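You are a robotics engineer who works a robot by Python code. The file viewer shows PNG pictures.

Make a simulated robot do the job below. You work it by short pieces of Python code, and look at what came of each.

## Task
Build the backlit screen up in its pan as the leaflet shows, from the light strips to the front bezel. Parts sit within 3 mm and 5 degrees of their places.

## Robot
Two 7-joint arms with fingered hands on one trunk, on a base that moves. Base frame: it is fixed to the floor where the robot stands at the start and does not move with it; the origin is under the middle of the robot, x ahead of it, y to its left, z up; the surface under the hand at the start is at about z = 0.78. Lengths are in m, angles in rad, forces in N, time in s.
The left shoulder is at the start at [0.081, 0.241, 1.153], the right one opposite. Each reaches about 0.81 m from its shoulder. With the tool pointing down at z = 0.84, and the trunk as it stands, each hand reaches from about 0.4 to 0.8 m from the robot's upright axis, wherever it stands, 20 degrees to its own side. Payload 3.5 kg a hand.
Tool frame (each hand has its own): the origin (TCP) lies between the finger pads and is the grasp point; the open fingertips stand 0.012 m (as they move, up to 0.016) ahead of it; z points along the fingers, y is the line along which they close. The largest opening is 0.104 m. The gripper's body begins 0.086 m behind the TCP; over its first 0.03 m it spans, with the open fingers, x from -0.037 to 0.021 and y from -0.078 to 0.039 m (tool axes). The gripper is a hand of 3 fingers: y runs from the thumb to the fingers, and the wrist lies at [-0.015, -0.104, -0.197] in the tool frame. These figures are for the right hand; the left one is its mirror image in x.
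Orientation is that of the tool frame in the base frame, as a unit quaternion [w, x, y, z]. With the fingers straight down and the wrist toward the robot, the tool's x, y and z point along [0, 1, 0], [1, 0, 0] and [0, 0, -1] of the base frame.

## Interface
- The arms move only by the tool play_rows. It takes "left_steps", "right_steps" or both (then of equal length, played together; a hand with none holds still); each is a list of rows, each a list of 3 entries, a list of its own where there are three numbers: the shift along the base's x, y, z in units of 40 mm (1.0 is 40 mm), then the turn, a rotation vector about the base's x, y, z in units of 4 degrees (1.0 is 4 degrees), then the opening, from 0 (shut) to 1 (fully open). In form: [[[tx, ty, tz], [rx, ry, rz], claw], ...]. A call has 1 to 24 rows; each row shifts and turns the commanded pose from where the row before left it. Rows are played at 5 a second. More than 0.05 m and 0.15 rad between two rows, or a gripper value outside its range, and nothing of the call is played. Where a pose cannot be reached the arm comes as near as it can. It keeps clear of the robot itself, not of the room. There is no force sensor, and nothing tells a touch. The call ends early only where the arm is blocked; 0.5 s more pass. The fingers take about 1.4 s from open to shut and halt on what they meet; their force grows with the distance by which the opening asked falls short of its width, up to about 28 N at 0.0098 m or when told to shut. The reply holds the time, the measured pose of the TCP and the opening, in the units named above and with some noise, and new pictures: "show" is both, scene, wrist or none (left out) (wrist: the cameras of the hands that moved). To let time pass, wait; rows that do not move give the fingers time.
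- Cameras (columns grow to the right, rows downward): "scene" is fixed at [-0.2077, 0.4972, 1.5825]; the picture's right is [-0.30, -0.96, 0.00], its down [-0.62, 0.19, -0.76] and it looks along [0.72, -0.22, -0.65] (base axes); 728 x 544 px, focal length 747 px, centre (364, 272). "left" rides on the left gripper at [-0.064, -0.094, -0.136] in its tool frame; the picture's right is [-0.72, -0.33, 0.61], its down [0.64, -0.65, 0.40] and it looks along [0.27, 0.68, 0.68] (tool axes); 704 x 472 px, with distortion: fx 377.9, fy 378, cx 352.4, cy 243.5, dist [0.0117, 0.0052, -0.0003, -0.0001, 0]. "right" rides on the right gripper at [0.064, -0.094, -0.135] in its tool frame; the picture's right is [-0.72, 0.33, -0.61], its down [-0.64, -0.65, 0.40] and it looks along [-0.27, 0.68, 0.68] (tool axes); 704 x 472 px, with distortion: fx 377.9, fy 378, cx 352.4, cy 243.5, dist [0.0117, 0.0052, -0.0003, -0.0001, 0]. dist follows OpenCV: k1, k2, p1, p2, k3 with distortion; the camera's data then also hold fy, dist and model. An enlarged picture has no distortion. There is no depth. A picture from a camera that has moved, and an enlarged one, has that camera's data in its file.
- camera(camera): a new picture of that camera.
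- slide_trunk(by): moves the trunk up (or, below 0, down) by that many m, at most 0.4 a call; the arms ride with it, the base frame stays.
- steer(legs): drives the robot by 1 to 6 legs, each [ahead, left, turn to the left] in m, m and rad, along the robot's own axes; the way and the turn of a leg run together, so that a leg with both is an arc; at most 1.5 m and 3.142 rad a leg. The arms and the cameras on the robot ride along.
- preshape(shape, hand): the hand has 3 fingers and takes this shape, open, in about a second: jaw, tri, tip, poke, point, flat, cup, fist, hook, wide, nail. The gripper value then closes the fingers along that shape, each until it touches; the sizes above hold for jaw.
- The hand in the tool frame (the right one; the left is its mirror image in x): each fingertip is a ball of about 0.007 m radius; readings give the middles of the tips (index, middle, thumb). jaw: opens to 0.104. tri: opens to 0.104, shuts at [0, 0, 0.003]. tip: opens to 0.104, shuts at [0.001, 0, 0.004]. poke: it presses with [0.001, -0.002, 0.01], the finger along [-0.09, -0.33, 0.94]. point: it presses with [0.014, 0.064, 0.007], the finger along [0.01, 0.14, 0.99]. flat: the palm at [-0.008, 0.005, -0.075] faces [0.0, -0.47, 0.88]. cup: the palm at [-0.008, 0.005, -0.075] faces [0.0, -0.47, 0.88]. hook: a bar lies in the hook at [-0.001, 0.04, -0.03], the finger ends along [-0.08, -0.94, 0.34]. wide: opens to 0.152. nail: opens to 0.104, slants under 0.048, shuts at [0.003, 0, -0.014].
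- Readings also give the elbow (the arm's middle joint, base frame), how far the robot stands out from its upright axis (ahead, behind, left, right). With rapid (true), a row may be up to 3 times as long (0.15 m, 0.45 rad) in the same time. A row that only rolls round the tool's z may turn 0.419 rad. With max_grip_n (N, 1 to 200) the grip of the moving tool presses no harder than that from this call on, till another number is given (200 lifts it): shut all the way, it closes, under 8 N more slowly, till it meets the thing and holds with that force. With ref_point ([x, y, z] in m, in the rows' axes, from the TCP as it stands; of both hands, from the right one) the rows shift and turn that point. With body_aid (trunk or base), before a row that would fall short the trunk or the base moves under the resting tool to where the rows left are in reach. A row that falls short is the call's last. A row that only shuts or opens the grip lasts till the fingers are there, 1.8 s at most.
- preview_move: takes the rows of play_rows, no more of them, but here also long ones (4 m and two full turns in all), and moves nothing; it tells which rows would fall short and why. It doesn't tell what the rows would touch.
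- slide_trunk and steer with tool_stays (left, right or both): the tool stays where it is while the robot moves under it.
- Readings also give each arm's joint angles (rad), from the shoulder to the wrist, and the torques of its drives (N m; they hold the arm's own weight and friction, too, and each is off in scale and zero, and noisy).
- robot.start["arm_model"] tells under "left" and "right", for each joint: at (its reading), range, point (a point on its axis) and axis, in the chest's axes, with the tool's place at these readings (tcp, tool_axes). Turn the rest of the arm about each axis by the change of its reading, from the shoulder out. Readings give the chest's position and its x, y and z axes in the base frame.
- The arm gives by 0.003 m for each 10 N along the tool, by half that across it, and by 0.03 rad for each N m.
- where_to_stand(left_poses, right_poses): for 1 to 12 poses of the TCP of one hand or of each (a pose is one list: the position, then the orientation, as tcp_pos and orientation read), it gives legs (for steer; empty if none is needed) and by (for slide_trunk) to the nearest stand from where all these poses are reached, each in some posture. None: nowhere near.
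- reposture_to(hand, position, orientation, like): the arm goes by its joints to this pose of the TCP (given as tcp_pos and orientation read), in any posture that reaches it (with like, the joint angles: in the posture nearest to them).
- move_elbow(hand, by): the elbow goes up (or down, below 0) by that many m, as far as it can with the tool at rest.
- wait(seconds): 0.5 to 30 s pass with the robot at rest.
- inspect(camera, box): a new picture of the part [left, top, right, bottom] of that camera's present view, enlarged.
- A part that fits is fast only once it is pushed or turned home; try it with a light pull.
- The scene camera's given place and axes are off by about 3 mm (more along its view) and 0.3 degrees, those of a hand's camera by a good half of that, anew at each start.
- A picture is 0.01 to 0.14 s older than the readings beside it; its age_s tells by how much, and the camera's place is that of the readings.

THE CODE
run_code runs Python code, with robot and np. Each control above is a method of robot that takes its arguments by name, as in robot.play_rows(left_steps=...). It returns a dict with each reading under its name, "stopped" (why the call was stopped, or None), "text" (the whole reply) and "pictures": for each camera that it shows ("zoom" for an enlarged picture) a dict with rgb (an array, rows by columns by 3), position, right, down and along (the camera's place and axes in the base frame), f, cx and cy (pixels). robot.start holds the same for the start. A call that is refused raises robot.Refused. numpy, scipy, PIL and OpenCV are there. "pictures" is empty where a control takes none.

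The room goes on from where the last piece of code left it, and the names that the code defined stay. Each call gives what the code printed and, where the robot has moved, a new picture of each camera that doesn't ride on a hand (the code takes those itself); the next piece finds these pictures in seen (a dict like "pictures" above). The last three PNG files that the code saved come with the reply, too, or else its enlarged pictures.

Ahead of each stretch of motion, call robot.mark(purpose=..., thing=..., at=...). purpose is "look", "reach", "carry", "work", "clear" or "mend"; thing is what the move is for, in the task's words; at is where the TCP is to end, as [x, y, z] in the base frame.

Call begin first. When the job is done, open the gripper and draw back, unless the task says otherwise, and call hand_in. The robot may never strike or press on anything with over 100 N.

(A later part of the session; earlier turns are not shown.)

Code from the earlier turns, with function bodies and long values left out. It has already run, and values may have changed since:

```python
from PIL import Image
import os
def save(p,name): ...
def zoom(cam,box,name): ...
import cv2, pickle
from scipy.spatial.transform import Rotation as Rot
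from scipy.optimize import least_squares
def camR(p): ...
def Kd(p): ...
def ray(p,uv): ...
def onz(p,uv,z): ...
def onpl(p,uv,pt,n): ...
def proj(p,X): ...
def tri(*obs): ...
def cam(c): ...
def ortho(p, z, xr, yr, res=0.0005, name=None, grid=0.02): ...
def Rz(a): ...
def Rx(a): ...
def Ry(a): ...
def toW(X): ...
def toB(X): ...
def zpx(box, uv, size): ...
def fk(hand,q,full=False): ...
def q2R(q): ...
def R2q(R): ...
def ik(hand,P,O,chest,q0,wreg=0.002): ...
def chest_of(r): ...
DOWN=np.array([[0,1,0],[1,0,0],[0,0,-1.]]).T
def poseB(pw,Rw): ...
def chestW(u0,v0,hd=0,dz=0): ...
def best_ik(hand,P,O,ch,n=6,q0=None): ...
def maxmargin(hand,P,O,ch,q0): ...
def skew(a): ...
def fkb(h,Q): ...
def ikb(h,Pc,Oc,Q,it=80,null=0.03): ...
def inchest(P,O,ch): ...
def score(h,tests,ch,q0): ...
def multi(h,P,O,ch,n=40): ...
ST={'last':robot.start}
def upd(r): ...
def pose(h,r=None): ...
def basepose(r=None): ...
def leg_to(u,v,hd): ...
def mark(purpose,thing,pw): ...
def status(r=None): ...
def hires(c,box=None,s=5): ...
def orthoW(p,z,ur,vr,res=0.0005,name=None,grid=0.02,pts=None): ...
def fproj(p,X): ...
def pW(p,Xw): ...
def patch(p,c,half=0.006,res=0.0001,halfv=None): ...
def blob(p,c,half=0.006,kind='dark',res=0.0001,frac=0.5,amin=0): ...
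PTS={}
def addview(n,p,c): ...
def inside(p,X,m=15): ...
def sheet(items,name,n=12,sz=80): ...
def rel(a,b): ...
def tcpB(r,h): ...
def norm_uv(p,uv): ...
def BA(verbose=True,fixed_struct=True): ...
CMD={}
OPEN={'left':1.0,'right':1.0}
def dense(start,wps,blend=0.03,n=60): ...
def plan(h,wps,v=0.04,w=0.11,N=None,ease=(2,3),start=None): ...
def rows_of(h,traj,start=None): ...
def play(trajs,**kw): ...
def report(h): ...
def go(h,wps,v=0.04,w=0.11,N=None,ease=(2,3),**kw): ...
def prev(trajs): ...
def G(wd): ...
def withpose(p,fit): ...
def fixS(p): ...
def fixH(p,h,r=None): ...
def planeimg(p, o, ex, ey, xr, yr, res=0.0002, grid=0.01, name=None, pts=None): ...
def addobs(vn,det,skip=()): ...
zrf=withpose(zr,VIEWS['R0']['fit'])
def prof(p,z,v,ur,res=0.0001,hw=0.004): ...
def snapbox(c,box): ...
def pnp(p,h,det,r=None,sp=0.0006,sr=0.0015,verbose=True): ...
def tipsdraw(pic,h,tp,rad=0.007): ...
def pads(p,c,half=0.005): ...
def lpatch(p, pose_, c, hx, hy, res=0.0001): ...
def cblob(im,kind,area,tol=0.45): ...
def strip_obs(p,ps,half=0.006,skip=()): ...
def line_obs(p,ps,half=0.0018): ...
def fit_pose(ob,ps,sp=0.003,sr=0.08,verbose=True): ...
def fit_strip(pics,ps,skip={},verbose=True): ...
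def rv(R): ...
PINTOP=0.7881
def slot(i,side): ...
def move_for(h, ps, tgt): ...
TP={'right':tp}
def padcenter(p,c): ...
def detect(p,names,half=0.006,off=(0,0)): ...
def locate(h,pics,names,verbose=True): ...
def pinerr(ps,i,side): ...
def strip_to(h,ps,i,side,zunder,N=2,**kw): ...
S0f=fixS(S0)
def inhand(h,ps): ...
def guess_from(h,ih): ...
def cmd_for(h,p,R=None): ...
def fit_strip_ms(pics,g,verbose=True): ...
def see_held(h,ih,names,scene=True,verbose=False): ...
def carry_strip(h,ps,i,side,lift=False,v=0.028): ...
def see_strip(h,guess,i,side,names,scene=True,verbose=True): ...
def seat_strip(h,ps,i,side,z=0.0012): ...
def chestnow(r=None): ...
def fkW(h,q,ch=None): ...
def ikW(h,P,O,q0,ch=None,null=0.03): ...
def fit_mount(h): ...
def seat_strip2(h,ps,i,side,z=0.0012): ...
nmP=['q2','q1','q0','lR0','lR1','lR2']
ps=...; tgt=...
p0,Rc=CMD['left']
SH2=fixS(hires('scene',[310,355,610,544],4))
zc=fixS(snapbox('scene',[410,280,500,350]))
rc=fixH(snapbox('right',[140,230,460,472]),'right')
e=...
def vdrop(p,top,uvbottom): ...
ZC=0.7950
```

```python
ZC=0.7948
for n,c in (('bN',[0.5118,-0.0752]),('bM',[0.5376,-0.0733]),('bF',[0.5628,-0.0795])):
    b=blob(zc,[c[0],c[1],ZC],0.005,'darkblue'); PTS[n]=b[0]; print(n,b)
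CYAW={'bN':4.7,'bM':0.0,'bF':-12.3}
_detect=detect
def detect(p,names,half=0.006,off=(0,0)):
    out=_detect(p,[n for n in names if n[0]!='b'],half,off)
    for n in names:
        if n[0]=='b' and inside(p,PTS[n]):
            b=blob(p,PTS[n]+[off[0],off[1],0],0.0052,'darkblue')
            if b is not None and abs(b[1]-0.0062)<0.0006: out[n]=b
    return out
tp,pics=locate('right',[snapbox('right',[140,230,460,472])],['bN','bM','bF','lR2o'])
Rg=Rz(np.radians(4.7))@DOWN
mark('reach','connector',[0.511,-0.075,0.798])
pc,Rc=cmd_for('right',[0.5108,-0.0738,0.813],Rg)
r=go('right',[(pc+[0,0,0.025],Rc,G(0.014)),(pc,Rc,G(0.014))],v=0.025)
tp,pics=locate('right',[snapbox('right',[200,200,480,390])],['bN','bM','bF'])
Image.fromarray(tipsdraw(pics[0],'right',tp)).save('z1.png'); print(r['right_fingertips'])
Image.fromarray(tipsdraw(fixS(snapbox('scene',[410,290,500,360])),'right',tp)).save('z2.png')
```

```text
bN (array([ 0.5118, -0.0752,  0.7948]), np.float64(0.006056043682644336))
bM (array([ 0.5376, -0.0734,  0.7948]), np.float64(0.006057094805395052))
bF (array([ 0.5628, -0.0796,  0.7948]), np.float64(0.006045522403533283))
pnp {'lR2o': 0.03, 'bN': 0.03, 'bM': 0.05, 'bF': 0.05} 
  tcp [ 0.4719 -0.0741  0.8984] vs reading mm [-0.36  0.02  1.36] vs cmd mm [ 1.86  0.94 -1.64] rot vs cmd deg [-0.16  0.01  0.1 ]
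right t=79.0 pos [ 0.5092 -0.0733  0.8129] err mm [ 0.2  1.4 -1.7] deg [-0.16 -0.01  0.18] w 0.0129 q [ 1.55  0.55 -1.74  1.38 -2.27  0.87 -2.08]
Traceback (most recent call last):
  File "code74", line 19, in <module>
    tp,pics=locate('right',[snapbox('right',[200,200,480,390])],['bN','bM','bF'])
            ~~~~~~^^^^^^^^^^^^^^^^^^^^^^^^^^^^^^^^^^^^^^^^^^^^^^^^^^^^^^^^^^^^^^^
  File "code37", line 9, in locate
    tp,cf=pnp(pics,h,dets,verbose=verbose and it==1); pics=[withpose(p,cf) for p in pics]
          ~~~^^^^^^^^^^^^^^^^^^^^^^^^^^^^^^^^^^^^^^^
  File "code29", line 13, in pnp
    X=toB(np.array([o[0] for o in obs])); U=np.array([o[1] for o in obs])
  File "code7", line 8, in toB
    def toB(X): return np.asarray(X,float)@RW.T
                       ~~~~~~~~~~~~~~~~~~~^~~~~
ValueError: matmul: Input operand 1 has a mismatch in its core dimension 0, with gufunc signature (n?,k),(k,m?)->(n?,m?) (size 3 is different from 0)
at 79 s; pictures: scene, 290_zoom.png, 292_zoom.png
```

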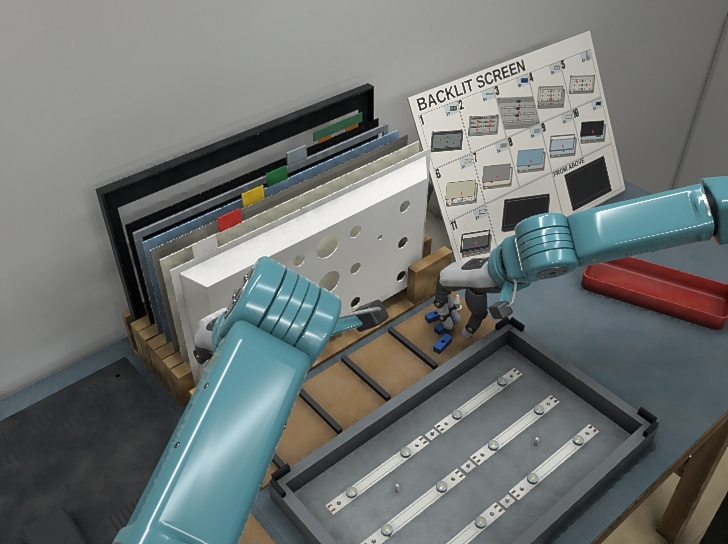

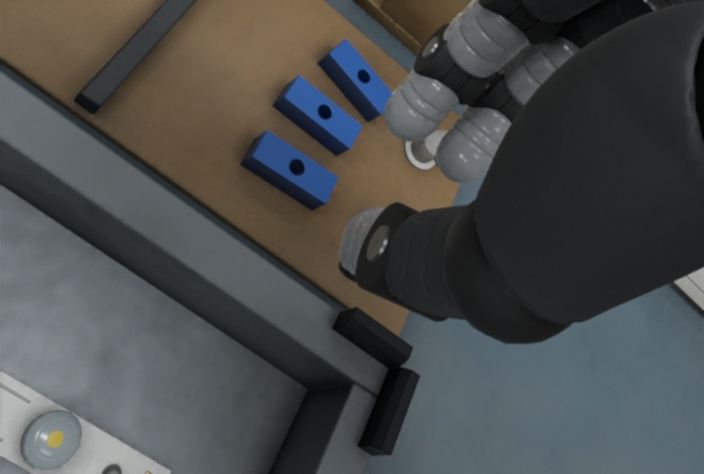

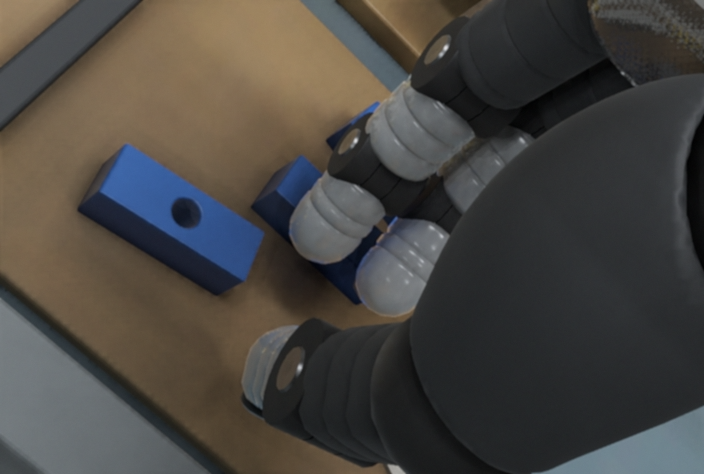

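```python
zc2=fixS(snapbox('scene',[410,290,500,360])); save(zc2,'z2.png')
rc2=fixH(snapbox('right',[200,200,480,390]),'right'); 
print(ST['last']['text'])
a=orthoW(zc2,ZC,(0.48,0.58),(-0.13,-0.02),0.0002,None,0.01,pts=[PTS[k] for k in ('bN','bM','bF')]); b=orthoW(rc2,ZC,(0.48,0.58),(-0.13,-0.02),0.0002,None,0.01,pts=[PTS[k] for k in ('bN','bM','bF')])
Image.fromarray(np.hstack([a,b])).save('o1.png')
print(rc2['position'],robot.camera(camera='right')['pictures']['right']['position'])
```

```text
time: 79.0
left_tcp_pos: [0.2799, 0.4661, 1.0195]
left_orientation: [0.002, 0.552, 0.834, 0.001]
left_grip_width: 0.0279
left_shape: jaw
left_fingertips: [[-0.0064, 0.0222, 0.0038], [0.0106, 0.0216, 0.0039], [0.0011, -0.0213, 0.0023]]
left_joint angles: [1.751, 0.888, -1.37, 1.878, 1.094, -1.407, 0.998]
left_joint torques: [12.16, 0.35, 6.56, -0.27, -0.45, 0.31, 0.03]
left_elbow: [-0.0645, 0.5723, 1.1601]
right_tcp_pos: [0.4972, 0.132, 0.8129]
right_orientation: [0.0, 0.516, 0.856, 0.0]
right_grip_width: 0.0129
right_shape: jaw
right_fingertips: [[0.0061, 0.0142, 0.0047], [-0.0108, 0.0145, 0.0044], [0.0, -0.0153, 0.0034]]
right_joint angles: [1.546, 0.545, -1.74, 1.375, -2.267, 0.869, -2.082]
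right_joint torques: [14.6, 0.71, 5.82, 0.78, -0.4, -0.25, 0.06]
right_elbow: [0.3051, -0.1722, 1.0925]
right joints allow a turn about the tool's z of: [1.396, -0.349]
trunk travel left (down, up): [-0.25, 0.504]
robot x, y, heading: [-0.16, 0.0404, 0.393]
stands out: [0.699, 0.24, 0.525, 0.443]
chest position: [-0.1028, 0.0607, 1.1555]
chest axes: [[0.9105, 0.3763, -0.1712], [-0.3819, 0.9242, 0.0], [0.1582, 0.0654, 0.9852]]
[0.3863 0.1447 0.9473] [0.386  0.1445 0.9488]
at 79 s; pictures: z2.png, o1.png
```

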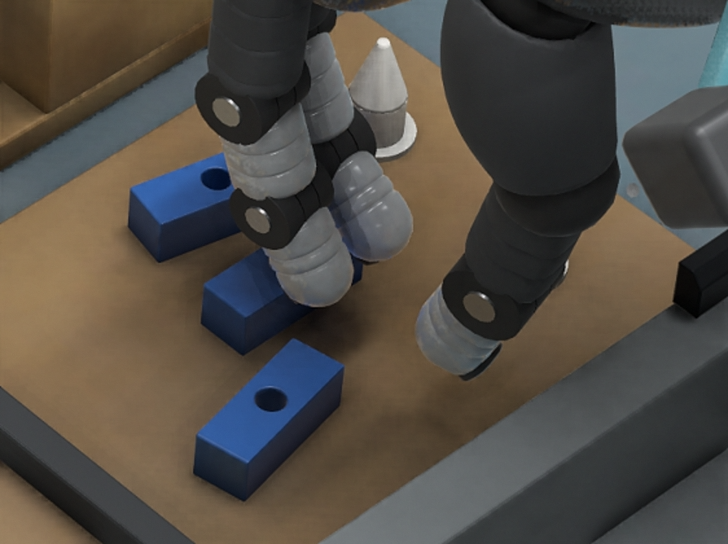

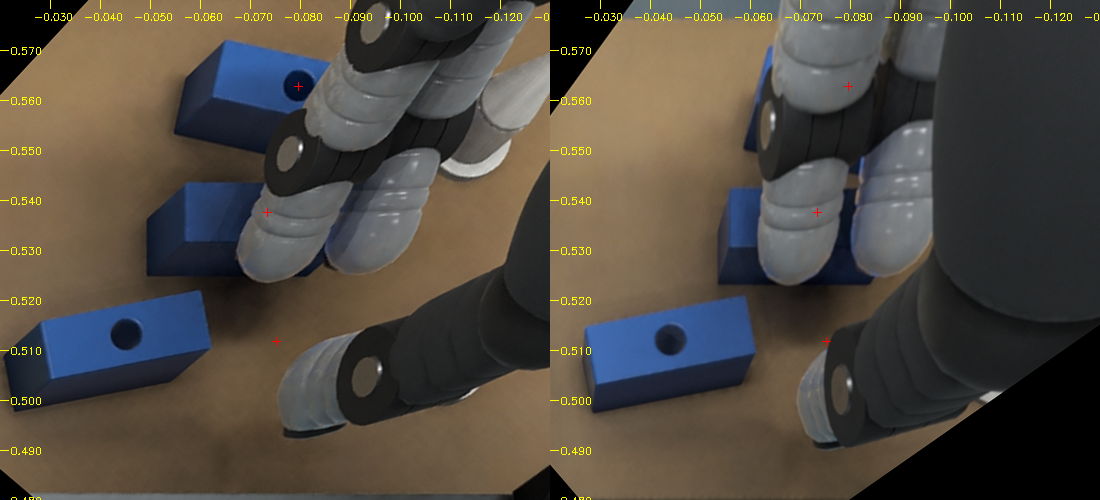

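```python
b=blob(zc2,[0.5131,-0.0452,ZC],0.0052,'darkblue'); PTS['bN']=b[0]; print(b)
CL,CW,CH=0.0162,0.0058,0.010
def edge_samples(A,B,n): 
    A=np.array(A,float);B=np.array(B,float); d=(B-A)/np.linalg.norm(B-A); return [(A+(B-A)*t,d) for t in np.linspace(0,1,n)]
from scipy.ndimage import map_coordinates, gaussian_filter1d
def edge_find(p,ps,X,d,feat,search=0.0015,sign=0,inward=None,minc=8,half_len=0.0006):
    Xw=ps[0]+ps[1]@X
    if not inside(p,Xw,10): return None
    uv=pW(p,Xw); t=pW(p,Xw+ps[1]@d*0.001)-uv; t/=np.linalg.norm(t); nrm=np.array([-t[1],t[0]])
    if inward is not None and (pW(p,Xw+ps[1]@np.array(inward)*0.001)-uv)@nrm<0: nrm=-nrm
    k=p['f']/(camR(p)[2]@(toB(Xw)-p['position']))
    ss=np.arange(-search*k-4,search*k+4,0.25); tt=np.linspace(-half_len*k,half_len*k,7)
    pts=uv+ss[:,None,None]*nrm+tt[None,:,None]*t
    g=map_coordinates(feat,[pts[...,1],pts[...,0]],order=1,mode='nearest').mean(1)
    gr=gaussian_filter1d(g,4,order=1)*4; sc=gr*sign if sign else np.abs(gr)
    j=12+int(np.argmax(sc[12:-12]))
    if sc[j]*3<minc or j in (12,len(sc)-13): return None
    w=np.maximum(sc[j-8:j+9]-0.5*sc[j],0); s0=(w*ss[j-8:j+9]).sum()/w.sum()
    return (p,X,uv+s0*nrm,nrm,k,sc[j])
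def fit_edges(eobs,ps,sp=0.003,sr=0.1,sig=0.0001,extra=None):
    def P(x): return ps[0]+x[:3],Rot.from_rotvec(x[3:]).as_matrix()@ps[1]
    groups={}
    for o in eobs: groups.setdefault(id(o[0]),[]).append(o)
    G_=[(g[0][0],np.array([o[1] for o in g]),np.array([o[2] for o in g]),np.array([o[3] for o in g]),np.array([o[4] for o in g])) for g in groups.values()]
    def rs(x):
        t,R=P(x); return np.concatenate([((pW(p,t+X@R.T).reshape(-1,2)-U)*N).sum(1)/K for p,X,U,N,K in G_])
    s=least_squares(lambda x:np.concatenate([rs(x)/sig,x[:3]/sp,x[3:]/sr]+([extra(P(x))] if extra else [])),np.zeros(6),x_scale=0.001,loss='cauchy',f_scale=2)
    return P(s.x),rs(s.x)
def blueness(p):
    a=np.asarray(p['rgb']).astype(np.float32); return 100*(a[...,2]-a[...,0])/(a[...,2]+a[...,0]+8)
def bright(p): return np.asarray(p['rgb']).astype(np.float32).mean(2)
def conn_edges(p,ps,search,smin,smax=CL):
    # origin: middle of the top face; x across, y along, z up
    cl=ps[1].T@(toW(p['position'])-ps[0]); fb=blueness(p); fi=np.asarray(p['rgb']).astype(np.float32)[...,2]; out=[]
    vis={'top':cl[2]>0,'x+':cl[0]>CW,'x-':cl[0]<-CW,'y+':cl[1]>CL,'y-':cl[1]<-CL,'bot':False}
    E=[]
    for sx,fx in ((1,'x+'),(-1,'x-')):
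        for z,fz in ((0,'top'),(-CH,'bot')): E.append(([sx*CW,max(smin,-CL+0.001),z],[sx*CW,min(smax,CL-0.001),z],fx,fz,6))
        for sy,fy in ((1,'y+'),(-1,'y-')):
            if smin<=sy*CL<=smax: E.append(([sx*CW,sy*CL,-0.0015],[sx*CW,sy*CL,-CH+0.0015],fx,fy,4))
    for sy,fy in ((1,'y+'),(-1,'y-')):
        if smin<=sy*CL<=smax:
            for z,fz in ((0,'top'),(-CH,'bot')): E.append(([-CW+0.001,sy*CL,z],[CW-0.001,sy*CL,z],fy,fz,6))
    for A,B,f1,f2,n in E:
        if not(vis[f1] or vis[f2]): continue
        for X,d in edge_samples(A,B,n):
            if vis[f1]!=vis[f2]:
                inw=np.array([0,0,-CH/2])-X; inw-=d*(inw@d); o=edge_find(p,ps,X,d,fb,search,1,inw/np.linalg.norm(inw),minc=10,half_len=0.0004)
            elif 'top' in (f1,f2):
                inw=np.array([0,0,0.])-X; inw-=d*(inw@d); o=edge_find(p,ps,X,d,fi,search,1,inw/np.linalg.norm(inw),minc=10,half_len=0.0004)
            else: o=None
            if o is not None: out.append(o)
    return out
def draw_edges(p,eobs,ps,segs=()):
    I=np.array(p['rgb']).copy()
    for A,B in segs:
        a,b=pW(p,ps[0]+ps[1]@np.array(A)),pW(p,ps[0]+ps[1]@np.array(B)); cv2.line(I,tuple(np.round(a*8).astype(int)),tuple(np.round(b*8).astype(int)),(255,255,0),1,cv2.LINE_AA,3)
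    for o in eobs:
        if o[0] is p: cv2.circle(I,tuple(np.round(o[2]).astype(int)),1,(255,0,0),-1)
    return I
CSEG=[([a*CW,-CL,z],[a*CW,CL,z]) for a in (1,-1) for z in (0,-CH)]+[([-CW,a*CL,z],[CW,a*CL,z]) for a in (1,-1) for z in (0,-CH)]
def fit_conn(pics,ps,smin=0.009,searches=(0.003,0.0015,0.0007,0.0005),sp=0.003,sr=0.1):
    for s_ in searches:
        eo=[o for p in pics for o in conn_edges(p,ps,s_,smin)]; ps,res=fit_edges(eo,ps,sp,sr)
    print('conn',ps[0],rv(ps[1]),'n',len(eo),'med res mm',round(float(np.median(np.abs(res))*1e3),3)); ST['eo']=eo
    return ps
q=fit_conn([zc2],(PTS['bN'].copy(),Rz(np.radians(10.6))),smin=-1,sp=0.0002,sr=0.02)
Image.fromarray(draw_edges(zc2,ST['eo'],q,CSEG)).save('z2.png')
tp,pics=locate('right',[snapbox('right',[200,200,480,390])],['bN']) if detect(rc2,['bN']) else (pose('right'),None)
TP['right']=tp
yaw=np.arctan2(q[1][1,0],q[1][0,0]); Rg=Rz(yaw)@DOWN; gp=PTS['bN']+Rz(yaw)@np.array([-0.0003,0.003,0]); print(np.degrees(yaw),gp)
mark('reach','connector',[gp[0],gp[1],0.798])
pc,Rc=cmd_for('right',[gp[0],gp[1],0.813],Rg); p0=CMD['right'][0]
r=go('right',[((p0+pc)/2+[0,0,0.004],Rc,G(0.016)),(pc,Rc,G(0.017))],v=0.015)
rc2=fixH(snapbox('right',[220,220,440,380]),'right'); TP['right']=tp=pose('right')
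Image.fromarray(tipsdraw(rc2,'right',tp)).save('z1.png'); print(r['right_fingertips'])
zc2=fixS(snapbox('scene',[400,300,490,370])); Image.fromarray(tipsdraw(zc2,'right',tp)).save('z3.png')
```

```text
(array([ 0.5131, -0.0451,  0.7948]), np.float64(0.006071267151104699))
conn [ 0.513  -0.0449  0.7949] [-1.07  0.35 10.92] n 44 med res mm 0.102
pnp {'bN': 0.02} 
  tcp [ 0.5099 -0.0743  0.8134] vs reading mm [ 0.75 -1.03  0.52] vs cmd mm [ 0.98  0.41 -1.22] rot vs cmd deg [-0.16 -0.01  0.17]
10.915943514381585 [ 0.5123 -0.0422  0.7948]
right t=80.4 pos [ 0.5119 -0.0428  0.8126] err mm [ 0.6 -0.2 -1.6] deg [-0.23  0.06  0.14] w 0.0148 q [ 1.55  0.48 -1.74  1.33 -2.22  0.83 -2.18]
[[0.0056, 0.0148, 0.0037], [-0.0117, 0.0152, 0.0045], [0.0003, -0.0156, 0.0032]]
at 80 s; pictures: scene, z2.png, z1.png, z3.png
```

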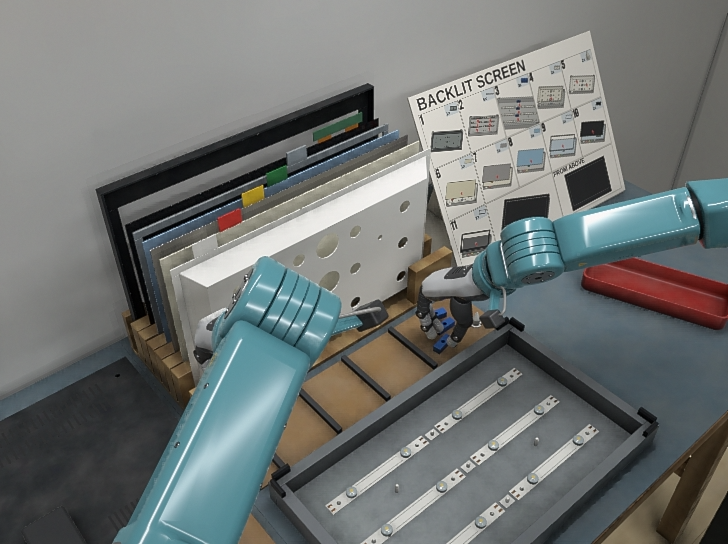

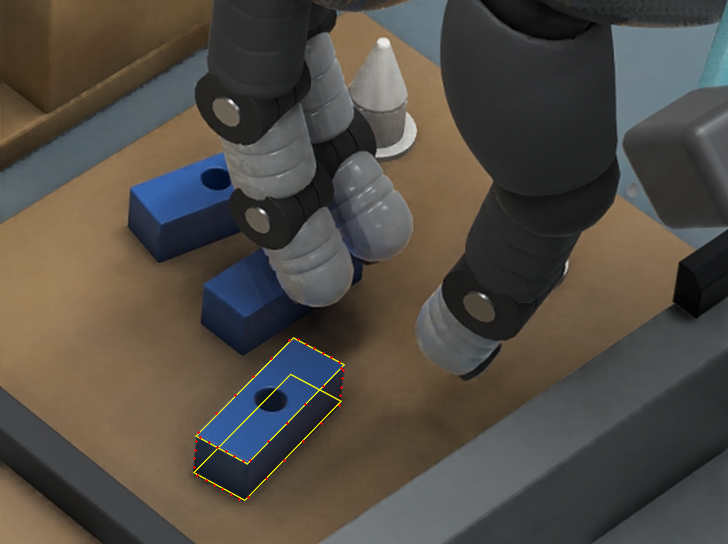

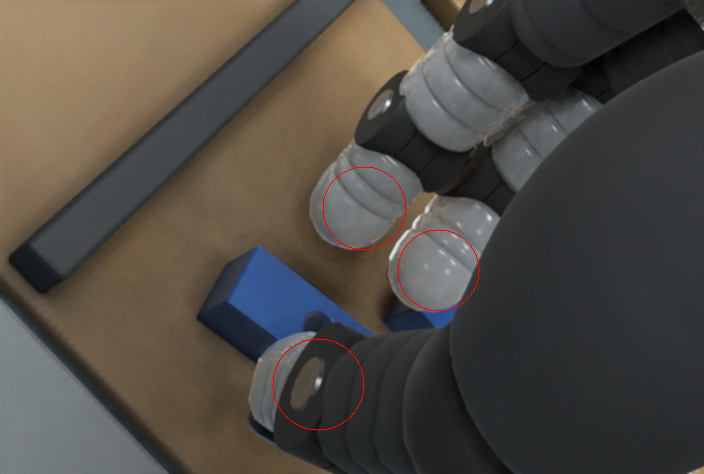

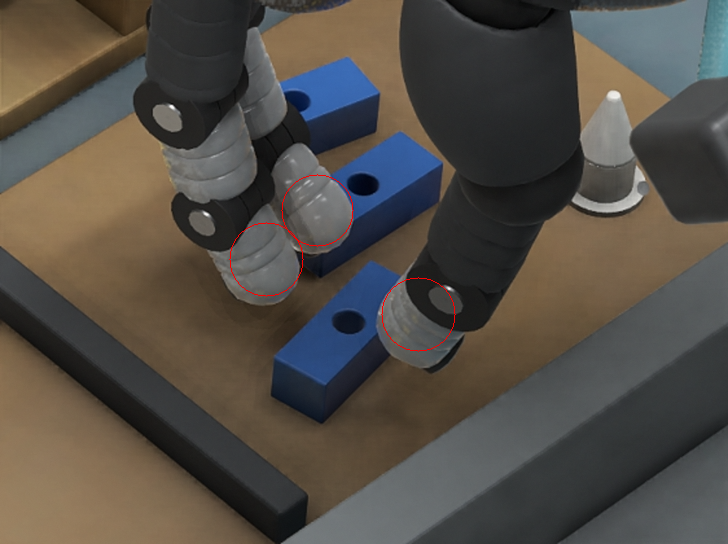

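```python
def hand_from_conn(h,pic,known,smin=0.002):
    # the part's place is known: shift the reading by what the hand camera sees
    q=fit_conn([pic],known,smin=smin,sp=0.001,sr=0.003); tp=pose(h); TP[h]=(tp[0]+known[0]-q[0],tp[1]); print('tcp',TP[h][0],'vs cmd',np.round((TP[h][0]-CMD[h][0])*1e3,2)); return TP[h]
known=(PTS['bN'],Rz(yaw)); hand_from_conn('right',rc2,known)
pc,Rc=cmd_for('right',[gp[0]+0.0003,gp[1]+0.0005,0.7977])
tr=plan('right',[(pc,Rc,G(0.017))],N=4,ease=(0,2)); tr+=[(pc,Rc,G(0.017)),(pc,Rc,0.0)]
r=play({'right':tr},max_grip_n=10); print(r['right_fingertips'])
def see_conn(h,g,names=(),smin=0.009,searches=(0.003,0.0015,0.0007,0.0005)):
    box=[220,220,440,380] if h=='right' else [264,220,484,380]
    raw=snapbox(h,box); pics=[fixH(raw,h)]; TP[h]=pose(h)
    if names:
        big=snapbox(h,[0,100,480,472] if h=='right' else [224,100,704,472])
        tp,pics=locate(h,[raw,big],names)
    uv=np.clip(pW(S0f,g[0]),[45,34],[728-45,544-34]); s_=fixS(snapbox('scene',[uv[0]-45,uv[1]-34,uv[0]+45,uv[1]+34]))
    ps=fit_conn([pics[0],s_],g,smin,searches); ih=inhand(h,ps); print('in hand',ih[0],rv(ih[1]@DOWN),ST['last'][h+'_fingertips'])
    Image.fromarray(draw_edges(pics[0],ST['eo'],ps,CSEG)).save('z1.png'); Image.fromarray(draw_edges(s_,ST['eo'],ps,CSEG)).save('z2.png'); ST['use']=[pics[0],s_]
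    return ps,ih
ps,ih=see_conn('right',known)
```

```text
conn [ 0.5102 -0.0441  0.7986] [-0.28  0.17 11.02] n 31 med res mm 0.036
tcp [ 0.5148 -0.0438  0.8088] vs cmd [ 3.53 -1.18 -5.46]
right t=82.3 pos [ 0.5103 -0.0404  0.8033] err mm [1.2 0.2 0.1] deg [-0.23  0.06  0.14] w 0.0045 q [ 1.53  0.48 -1.75  1.32 -2.24  0.81 -2.17]
[[0.0063, 0.0094, 0.0037], [-0.0113, 0.0114, 0.0033], [0.0003, -0.0097, 0.0032]]
conn [ 0.5092 -0.0451  0.7953] [ 0.15  1.91 11.82] n 54 med res mm 0.085
in hand [-0.0044 -0.0019  0.008 ] [ 1.78  0.39 -0.93] [[0.0063, 0.0094, 0.0037], [-0.0113, 0.0114, 0.0033], [0.0003, -0.0097, 0.0032]]
at 82 s; pictures: scene, z1.png, z2.png
```

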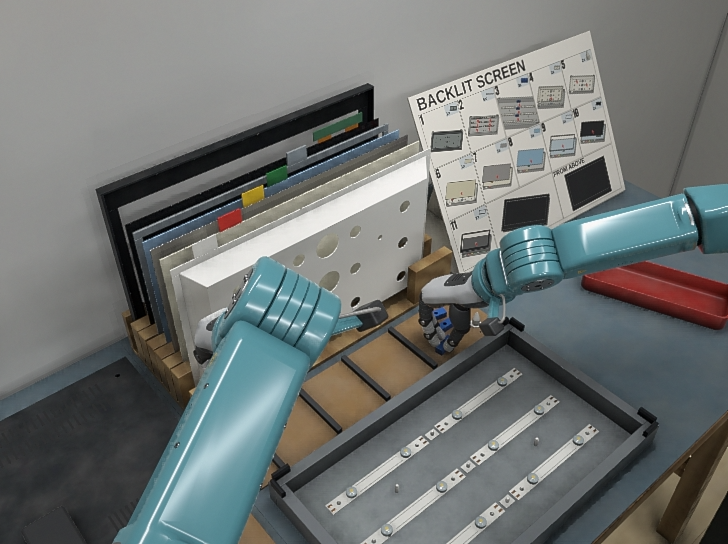

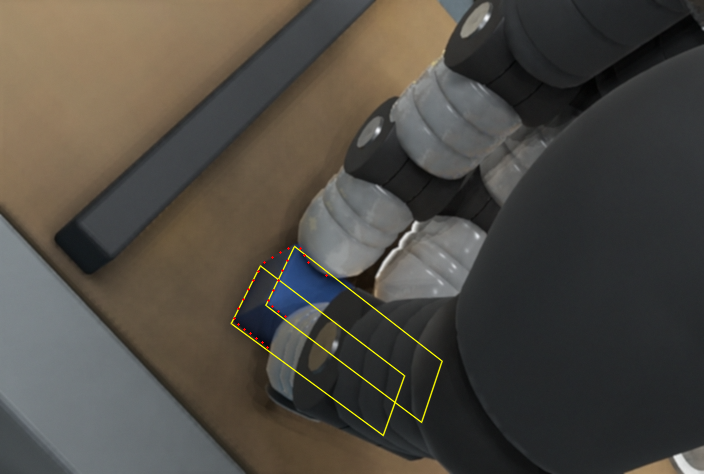

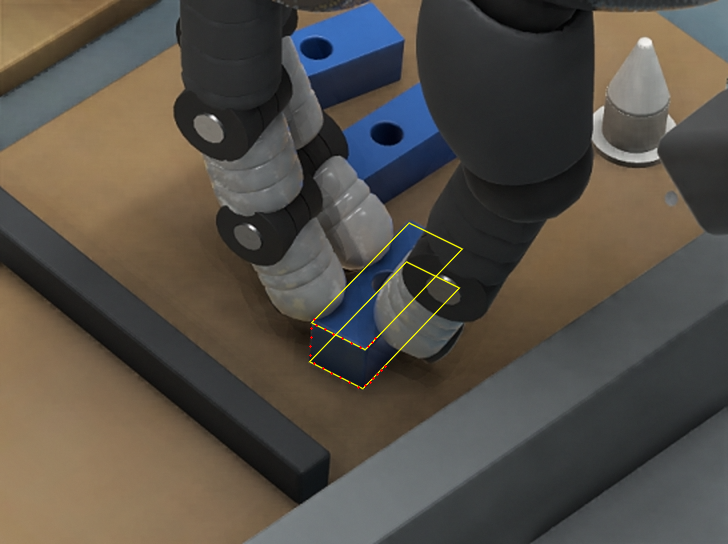

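```python
mark('mend','connector',[0.509,-0.042,0.7977])
p0,Rc=CMD['right']; yaw=np.radians(11.5)
gp=np.array([ps[0][0],ps[0][1],0])+Rz(yaw)@np.array([0.0005,0.0025,0]); gp[2]=0.7975
pc=p0+(gp-np.array([0.5102,-0.0406,0.8031]))
r=play({'right':[(p0,Rc,G(0.018))]})
tr=plan('right',[(pc,Rc,G(0.018))],N=2,ease=(0,1)); tr+=[(pc,Rc,G(0.018)),(pc,Rc,0.0)]
r=play({'right':tr},max_grip_n=10); print(r['right_fingertips'])
ps,ih=see_conn('right',(np.array([ps[0][0],ps[0][1],ZC]),Rz(yaw)))
```

```text
right t=83.8 pos [ 0.5102 -0.0407  0.8028] err mm [ 1.2 -0.1 -0.4] deg [-0.23  0.06  0.14] w 0.0195 q [ 1.53  0.48 -1.75  1.32 -2.24  0.81 -2.17]
right t=85.5 pos [ 0.5086 -0.0432  0.7961] err mm [ 0.6 -0.7 -1.5] deg [-0.23  0.06  0.14] w 0.0058 q [ 1.52  0.48 -1.75  1.32 -2.25  0.8  -2.16]
[[0.0061, 0.0096, 0.0041], [-0.0112, 0.0099, 0.0036], [-0.0002, -0.0123, 0.0029]]
conn [ 0.5051 -0.0477  0.7955] [ 4.85 12.31  2.69] n 52 med res mm 0.133
in hand [-0.0038 -0.0043  0.0006] [11.71  6.06  8.14] [[0.0061, 0.0096, 0.0041], [-0.0112, 0.0099, 0.0036], [-0.0002, -0.0123, 0.0029]]
at 86 s; pictures: scene, z1.png, z2.png
```

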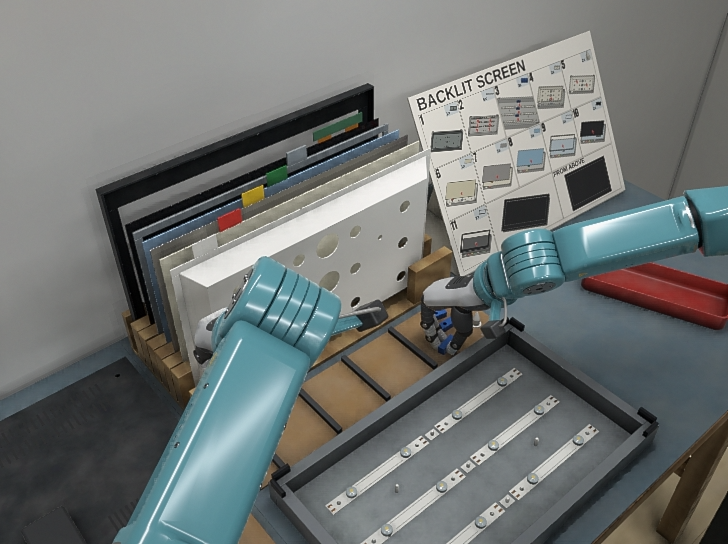

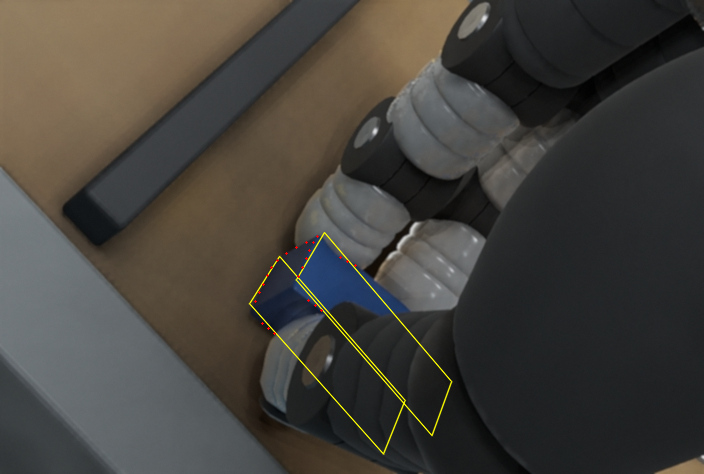

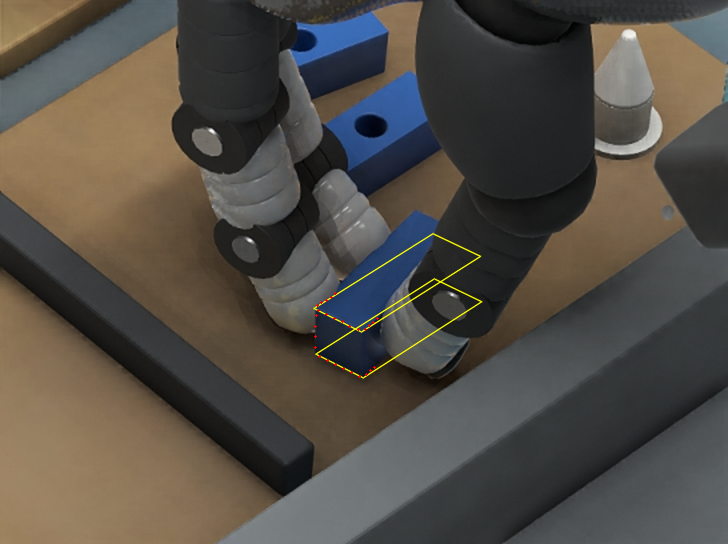

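```python
a=fixS(snapbox('scene',[420,325,470,362])); save(a,'z1.png')
b=fixH(snapbox('right',[280,280,380,350]),'right'); save(b,'z2.png')
l=cam('left'); save(l,'l.png')
```

```text
at 86 s; pictures: z1.png, z2.png, l.png
```

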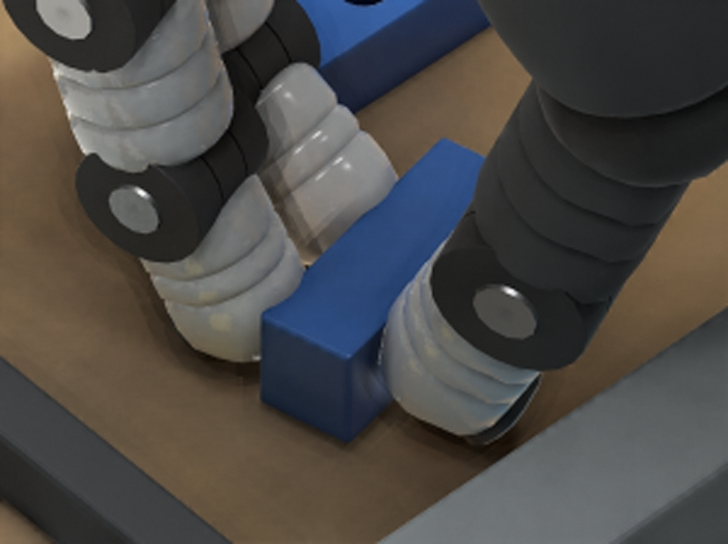

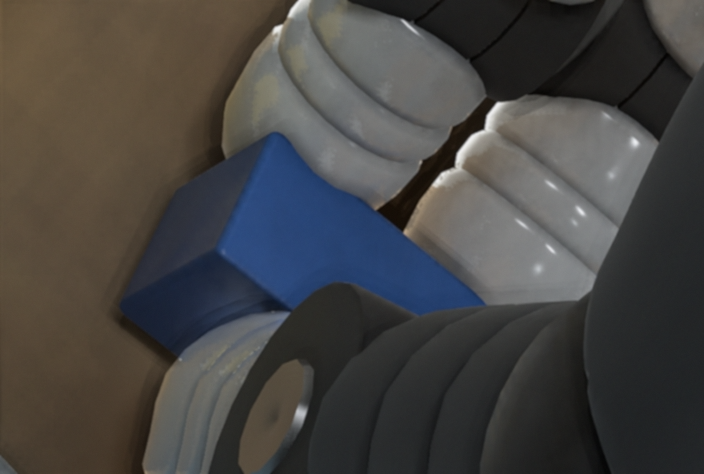

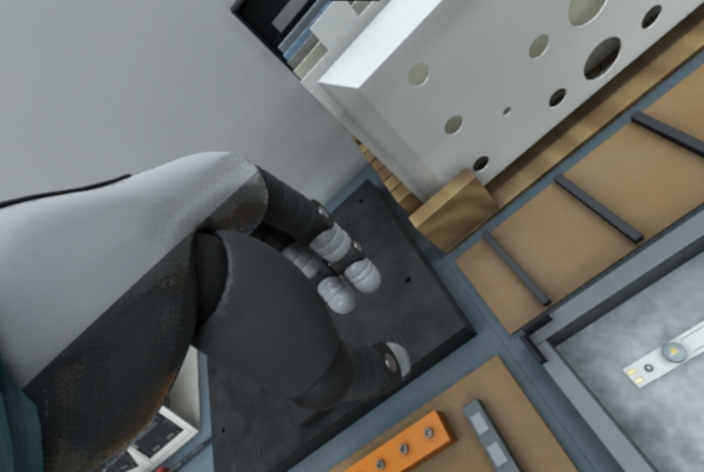

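```python
mark('mend','connector',[0.508,-0.043,0.813])
p0,Rc=CMD['right']
r=play({'right':[(p0+[0,0,0.001],Rc,G(0.016))]})
r=go('right',[(p0+[0,0,0.018],Rc,G(0.016))],N=3,ease=(1,1))
a=fixS(snapbox('scene',[412,318,476,366])); save(a,'z1.png')
b=fixH(snapbox('right',[250,270,400,380]),'right'); save(b,'z2.png')
```

```text
right t=86.2 pos [ 0.507  -0.0422  0.7966] err mm [-1.1  0.3 -2. ] deg [-0.23  0.06  0.14] w 0.0101 q [ 1.52  0.48 -1.75  1.32 -2.26  0.81 -2.16]
right t=87.2 pos [ 0.5087 -0.0438  0.8154] err mm [ 0.6 -1.3 -0.2] deg [-0.23  0.06  0.14] w 0.0154 q [ 1.55  0.49 -1.74  1.35 -2.23  0.83 -2.17]
at 87 s; pictures: scene, z1.png, z2.png
```

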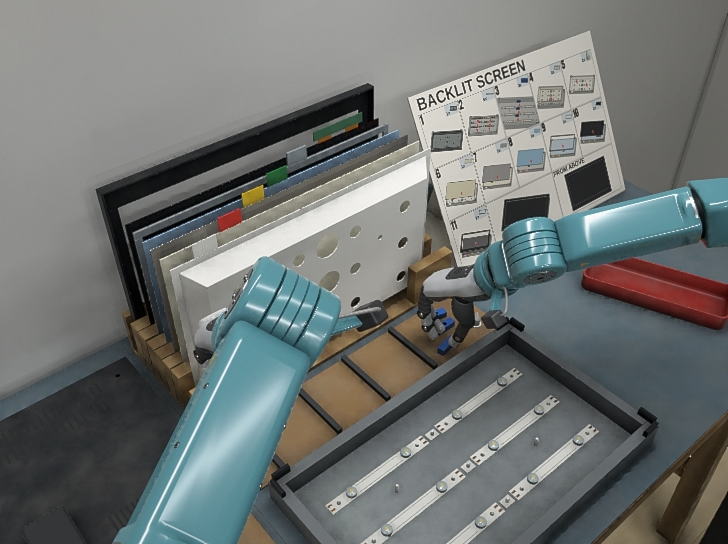

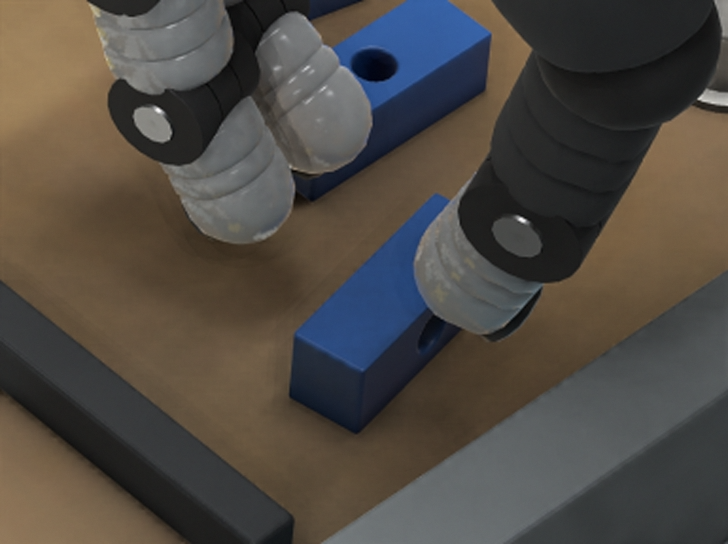

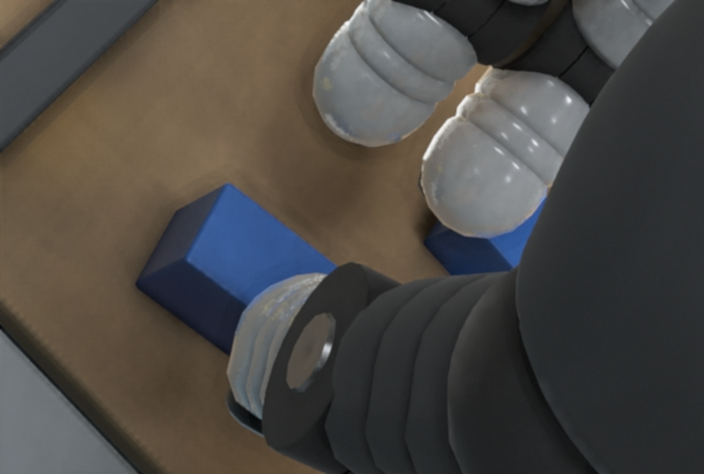

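```python
def fit_flat(pic,c,yaw,cw,chh,ztop,smin=-1,smax=1):
    global CW,CH
    old=(CW,CH); CW,CH=cw,chh
    ps=(np.array([c[0],c[1],ztop]),Rz(yaw))
    for s_ in (0.003,0.0015,0.0007,0.0005):
        eo=conn_edges(pic,ps,s_,smin,min(smax,CL))
        ps,res=fit_edges(eo,ps,0.01,0.3,extra=lambda q:np.array([(q[0][2]-ztop)/1e-5,q[1][2,0]/1e-4,q[1][2,1]/1e-4]))
    seg=[([a*CW,-CL,z],[a*CW,CL,z]) for a in (1,-1) for z in (0,-CH)]+[([-CW,a*CL,z],[CW,a*CL,z]) for a in (1,-1) for z in (0,-CH)]
    Image.fromarray(draw_edges(pic,eo,ps,seg)).save('z1.png'); CW,CH=old
    print('flat',ps[0],rv(ps[1]),'med',np.median(np.abs(res))*1e3); return ps
q=fit_flat(a,[0.506,-0.046],np.radians(11),0.005,0.0116,0.7964)
print(ST['last']['right_fingertips'])
pb=fit_flat(b,q[0],np.radians(11),0.005,0.0116,0.7964,smin=0.006)
print(toW(onz(a,(364,372),0.7964)),toW(onz(a,(294,336),0.7964)),toW(onz(a,(438,195),0.7964)))
```

```text
flat [ 0.5064 -0.0465  0.7964] [-0.   -0.   11.37] med 0.09738851419851495
[[0.0056, 0.0158, 0.0041], [-0.0112, 0.015, 0.0047], [0.0002, -0.016, 0.0032]]
flat [ 0.5056 -0.0483  0.7964] [-0.   -0.   11.12] med 0.0328945666333166
[ 0.4977 -0.0317  0.7964] [ 0.508  -0.0294  0.7964] [ 0.5139 -0.0615  0.7964]
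at 87 s; pictures: z1.png
```

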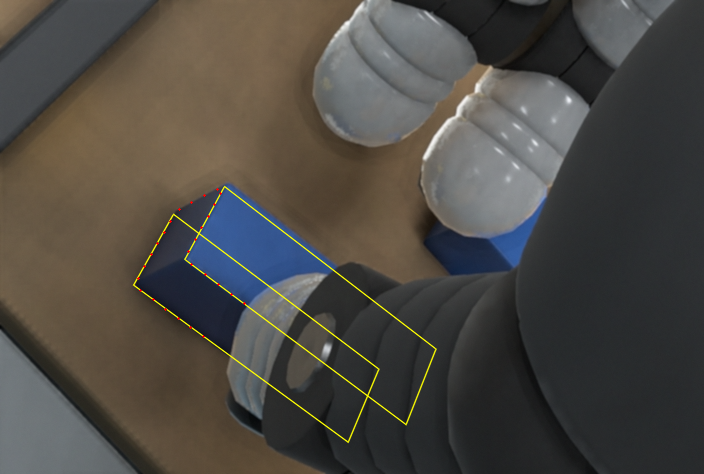

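```python
yaw=np.radians(11.3); Rb=Rz(yaw); cb=np.array([0.5062,-0.0465,0]); bias=np.array([0.0009,0.0003,-0.001])
Rc=CMD['right'][1]
def at(x,z): return cb+Rb@np.array([x,0.0025,0])+[0,0,z]-bias
mark('mend','connector',at(0.008,0.806))
tr=plan('right',[(at(-0.006,0.8115),Rc,G(0.002))],N=4,ease=(0,1))
tr+=[(at(-0.006,z),Rc,G(0.002)) for z in (0.809,0.807,0.8058,0.8058)]
r=play({'right':tr}); print(r['right_fingertips'])
save(snapbox('scene',[412,318,476,366]),'z1.png'); save(snapbox('right',[250,270,400,380]),'z2.png')
```

```text
right t=89.2 pos [ 0.4999 -0.0462  0.8069] err mm [ 1.  -0.7  0.1] deg [-0.09 -0.12  0.14] w 0.0 q [ 1.54  0.52 -1.74  1.39 -2.26  0.83 -2.14]
[[0.0061, 0.0031, 0.0032], [-0.0112, 0.0007, 0.0026], [-0.0003, -0.0043, 0.0022]]
at 89 s; pictures: scene, z1.png, z2.png
```

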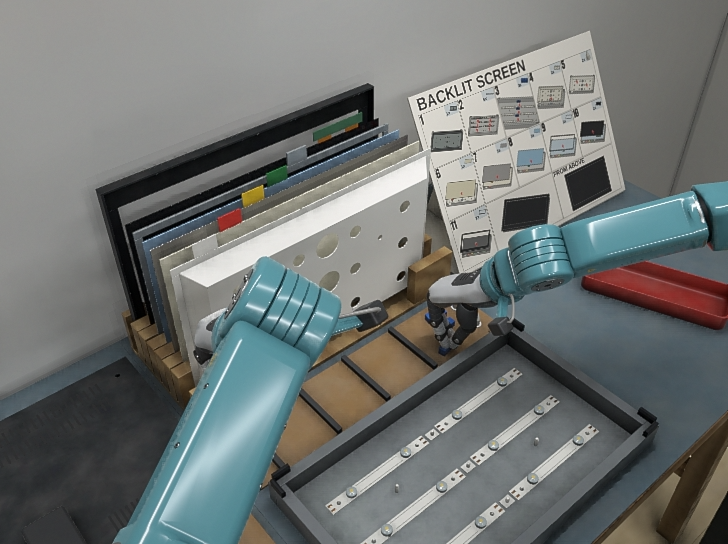

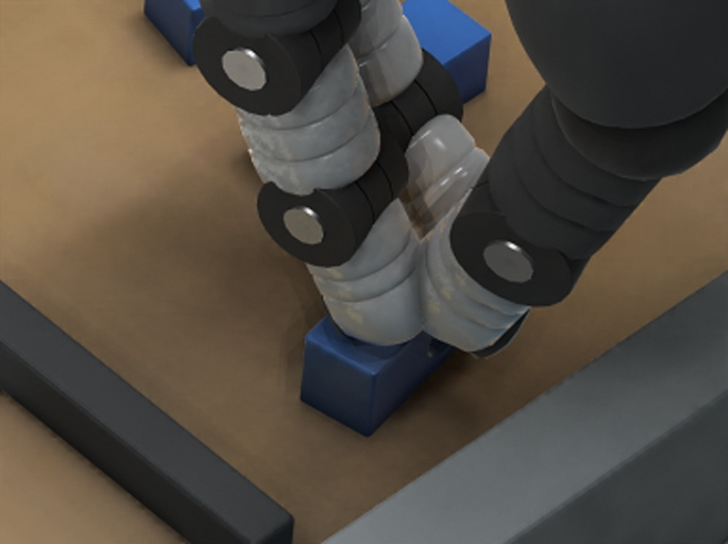

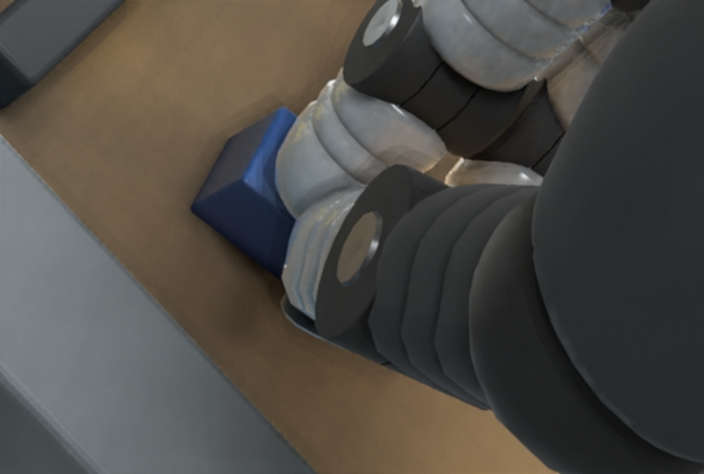

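```python
g=OPEN['right']
tr=[(at(x,z),Rc,g) for x,z in ((-0.004,0.806),(-0.0015,0.8063),(0.001,0.8066),(0.0035,0.8068),(0.006,0.8068))]
r=play({'right':tr}); print(r['right_fingertips'])
save(snapbox('scene',[412,318,476,366]),'z1.png'); save(snapbox('right',[250,270,400,380]),'z2.png')
```

```text
right t=90.7 pos [ 0.5117 -0.0435  0.8077] err mm [ 1.  -0.3 -0.1] deg [-0.23  0.06  0.14] w 0.0 q [ 1.54  0.48 -1.74  1.32 -2.23  0.82 -2.18]
[[0.0061, 0.0031, 0.0032], [-0.0112, 0.0007, 0.0026], [-0.001, -0.0053, 0.001]]
at 91 s; pictures: scene, z1.png, z2.png
```

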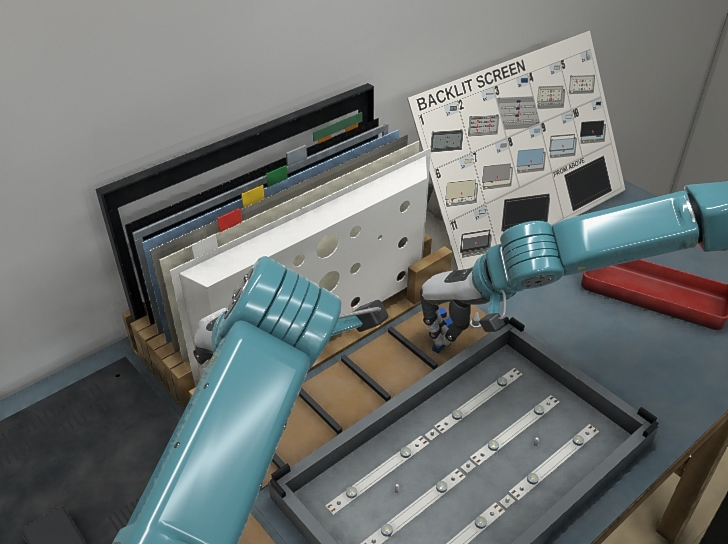

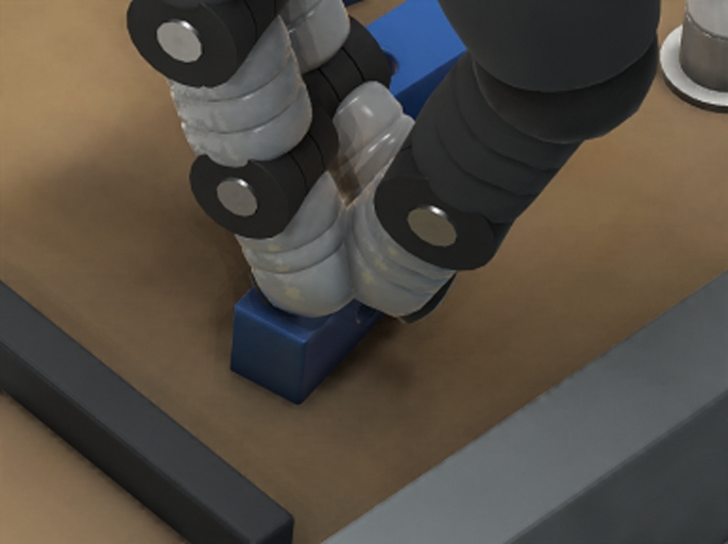

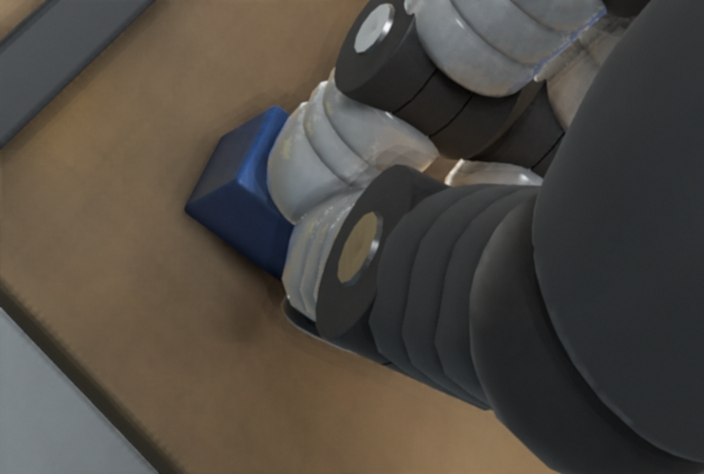

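```python
p0=CMD['right'][0].copy(); p1=p0+[-0.006,0.005,0]
tr=plan('right',[(p1,Rc,g)],N=3,ease=(0,0))+[(p1,Rc,g),(p1+[0,0,0.004],Rc,g),(p1+[-0.001,0,0.0065],Rc,G(0.008)),(p1+[-0.003,0,0.0065],Rc,G(0.015)),(p1+[-0.003,0,0.0065],Rc,G(0.015))]
r=play({'right':tr}); print(r['right_fingertips'])
a=fixS(snapbox('scene',[410,318,474,366])); b=fixH(snapbox('right',[250,270,400,380]),'right')
q=fit_flat(a,[0.5095,-0.040],np.radians(11),0.0052,0.0116,0.7964); os.replace('z1.png','z2.png')
qb=fit_flat(b,q[0],np.radians(11),0.0052,0.0116,0.7964,smin=0.006)
```

```text
right t=92.7 pos [ 0.5031 -0.0379  0.8118] err mm [ 1.4  0.3 -2.5] deg [-0.23  0.06  0.14] w 0.0142 q [ 1.55  0.49 -1.74  1.38 -2.25  0.85 -2.14]
[[0.0062, 0.0135, 0.0036], [-0.0112, 0.0148, 0.004], [-0.0006, -0.0151, 0.0032]]
flat [ 0.509  -0.0387  0.7964] [-0.   -0.   12.83] med 0.10720884396167249
flat [ 0.5076 -0.0388  0.7964] [-0.   -0.   12.91] med 0.06144008706025131
at 93 s; pictures: scene, z2.png, z1.png
```

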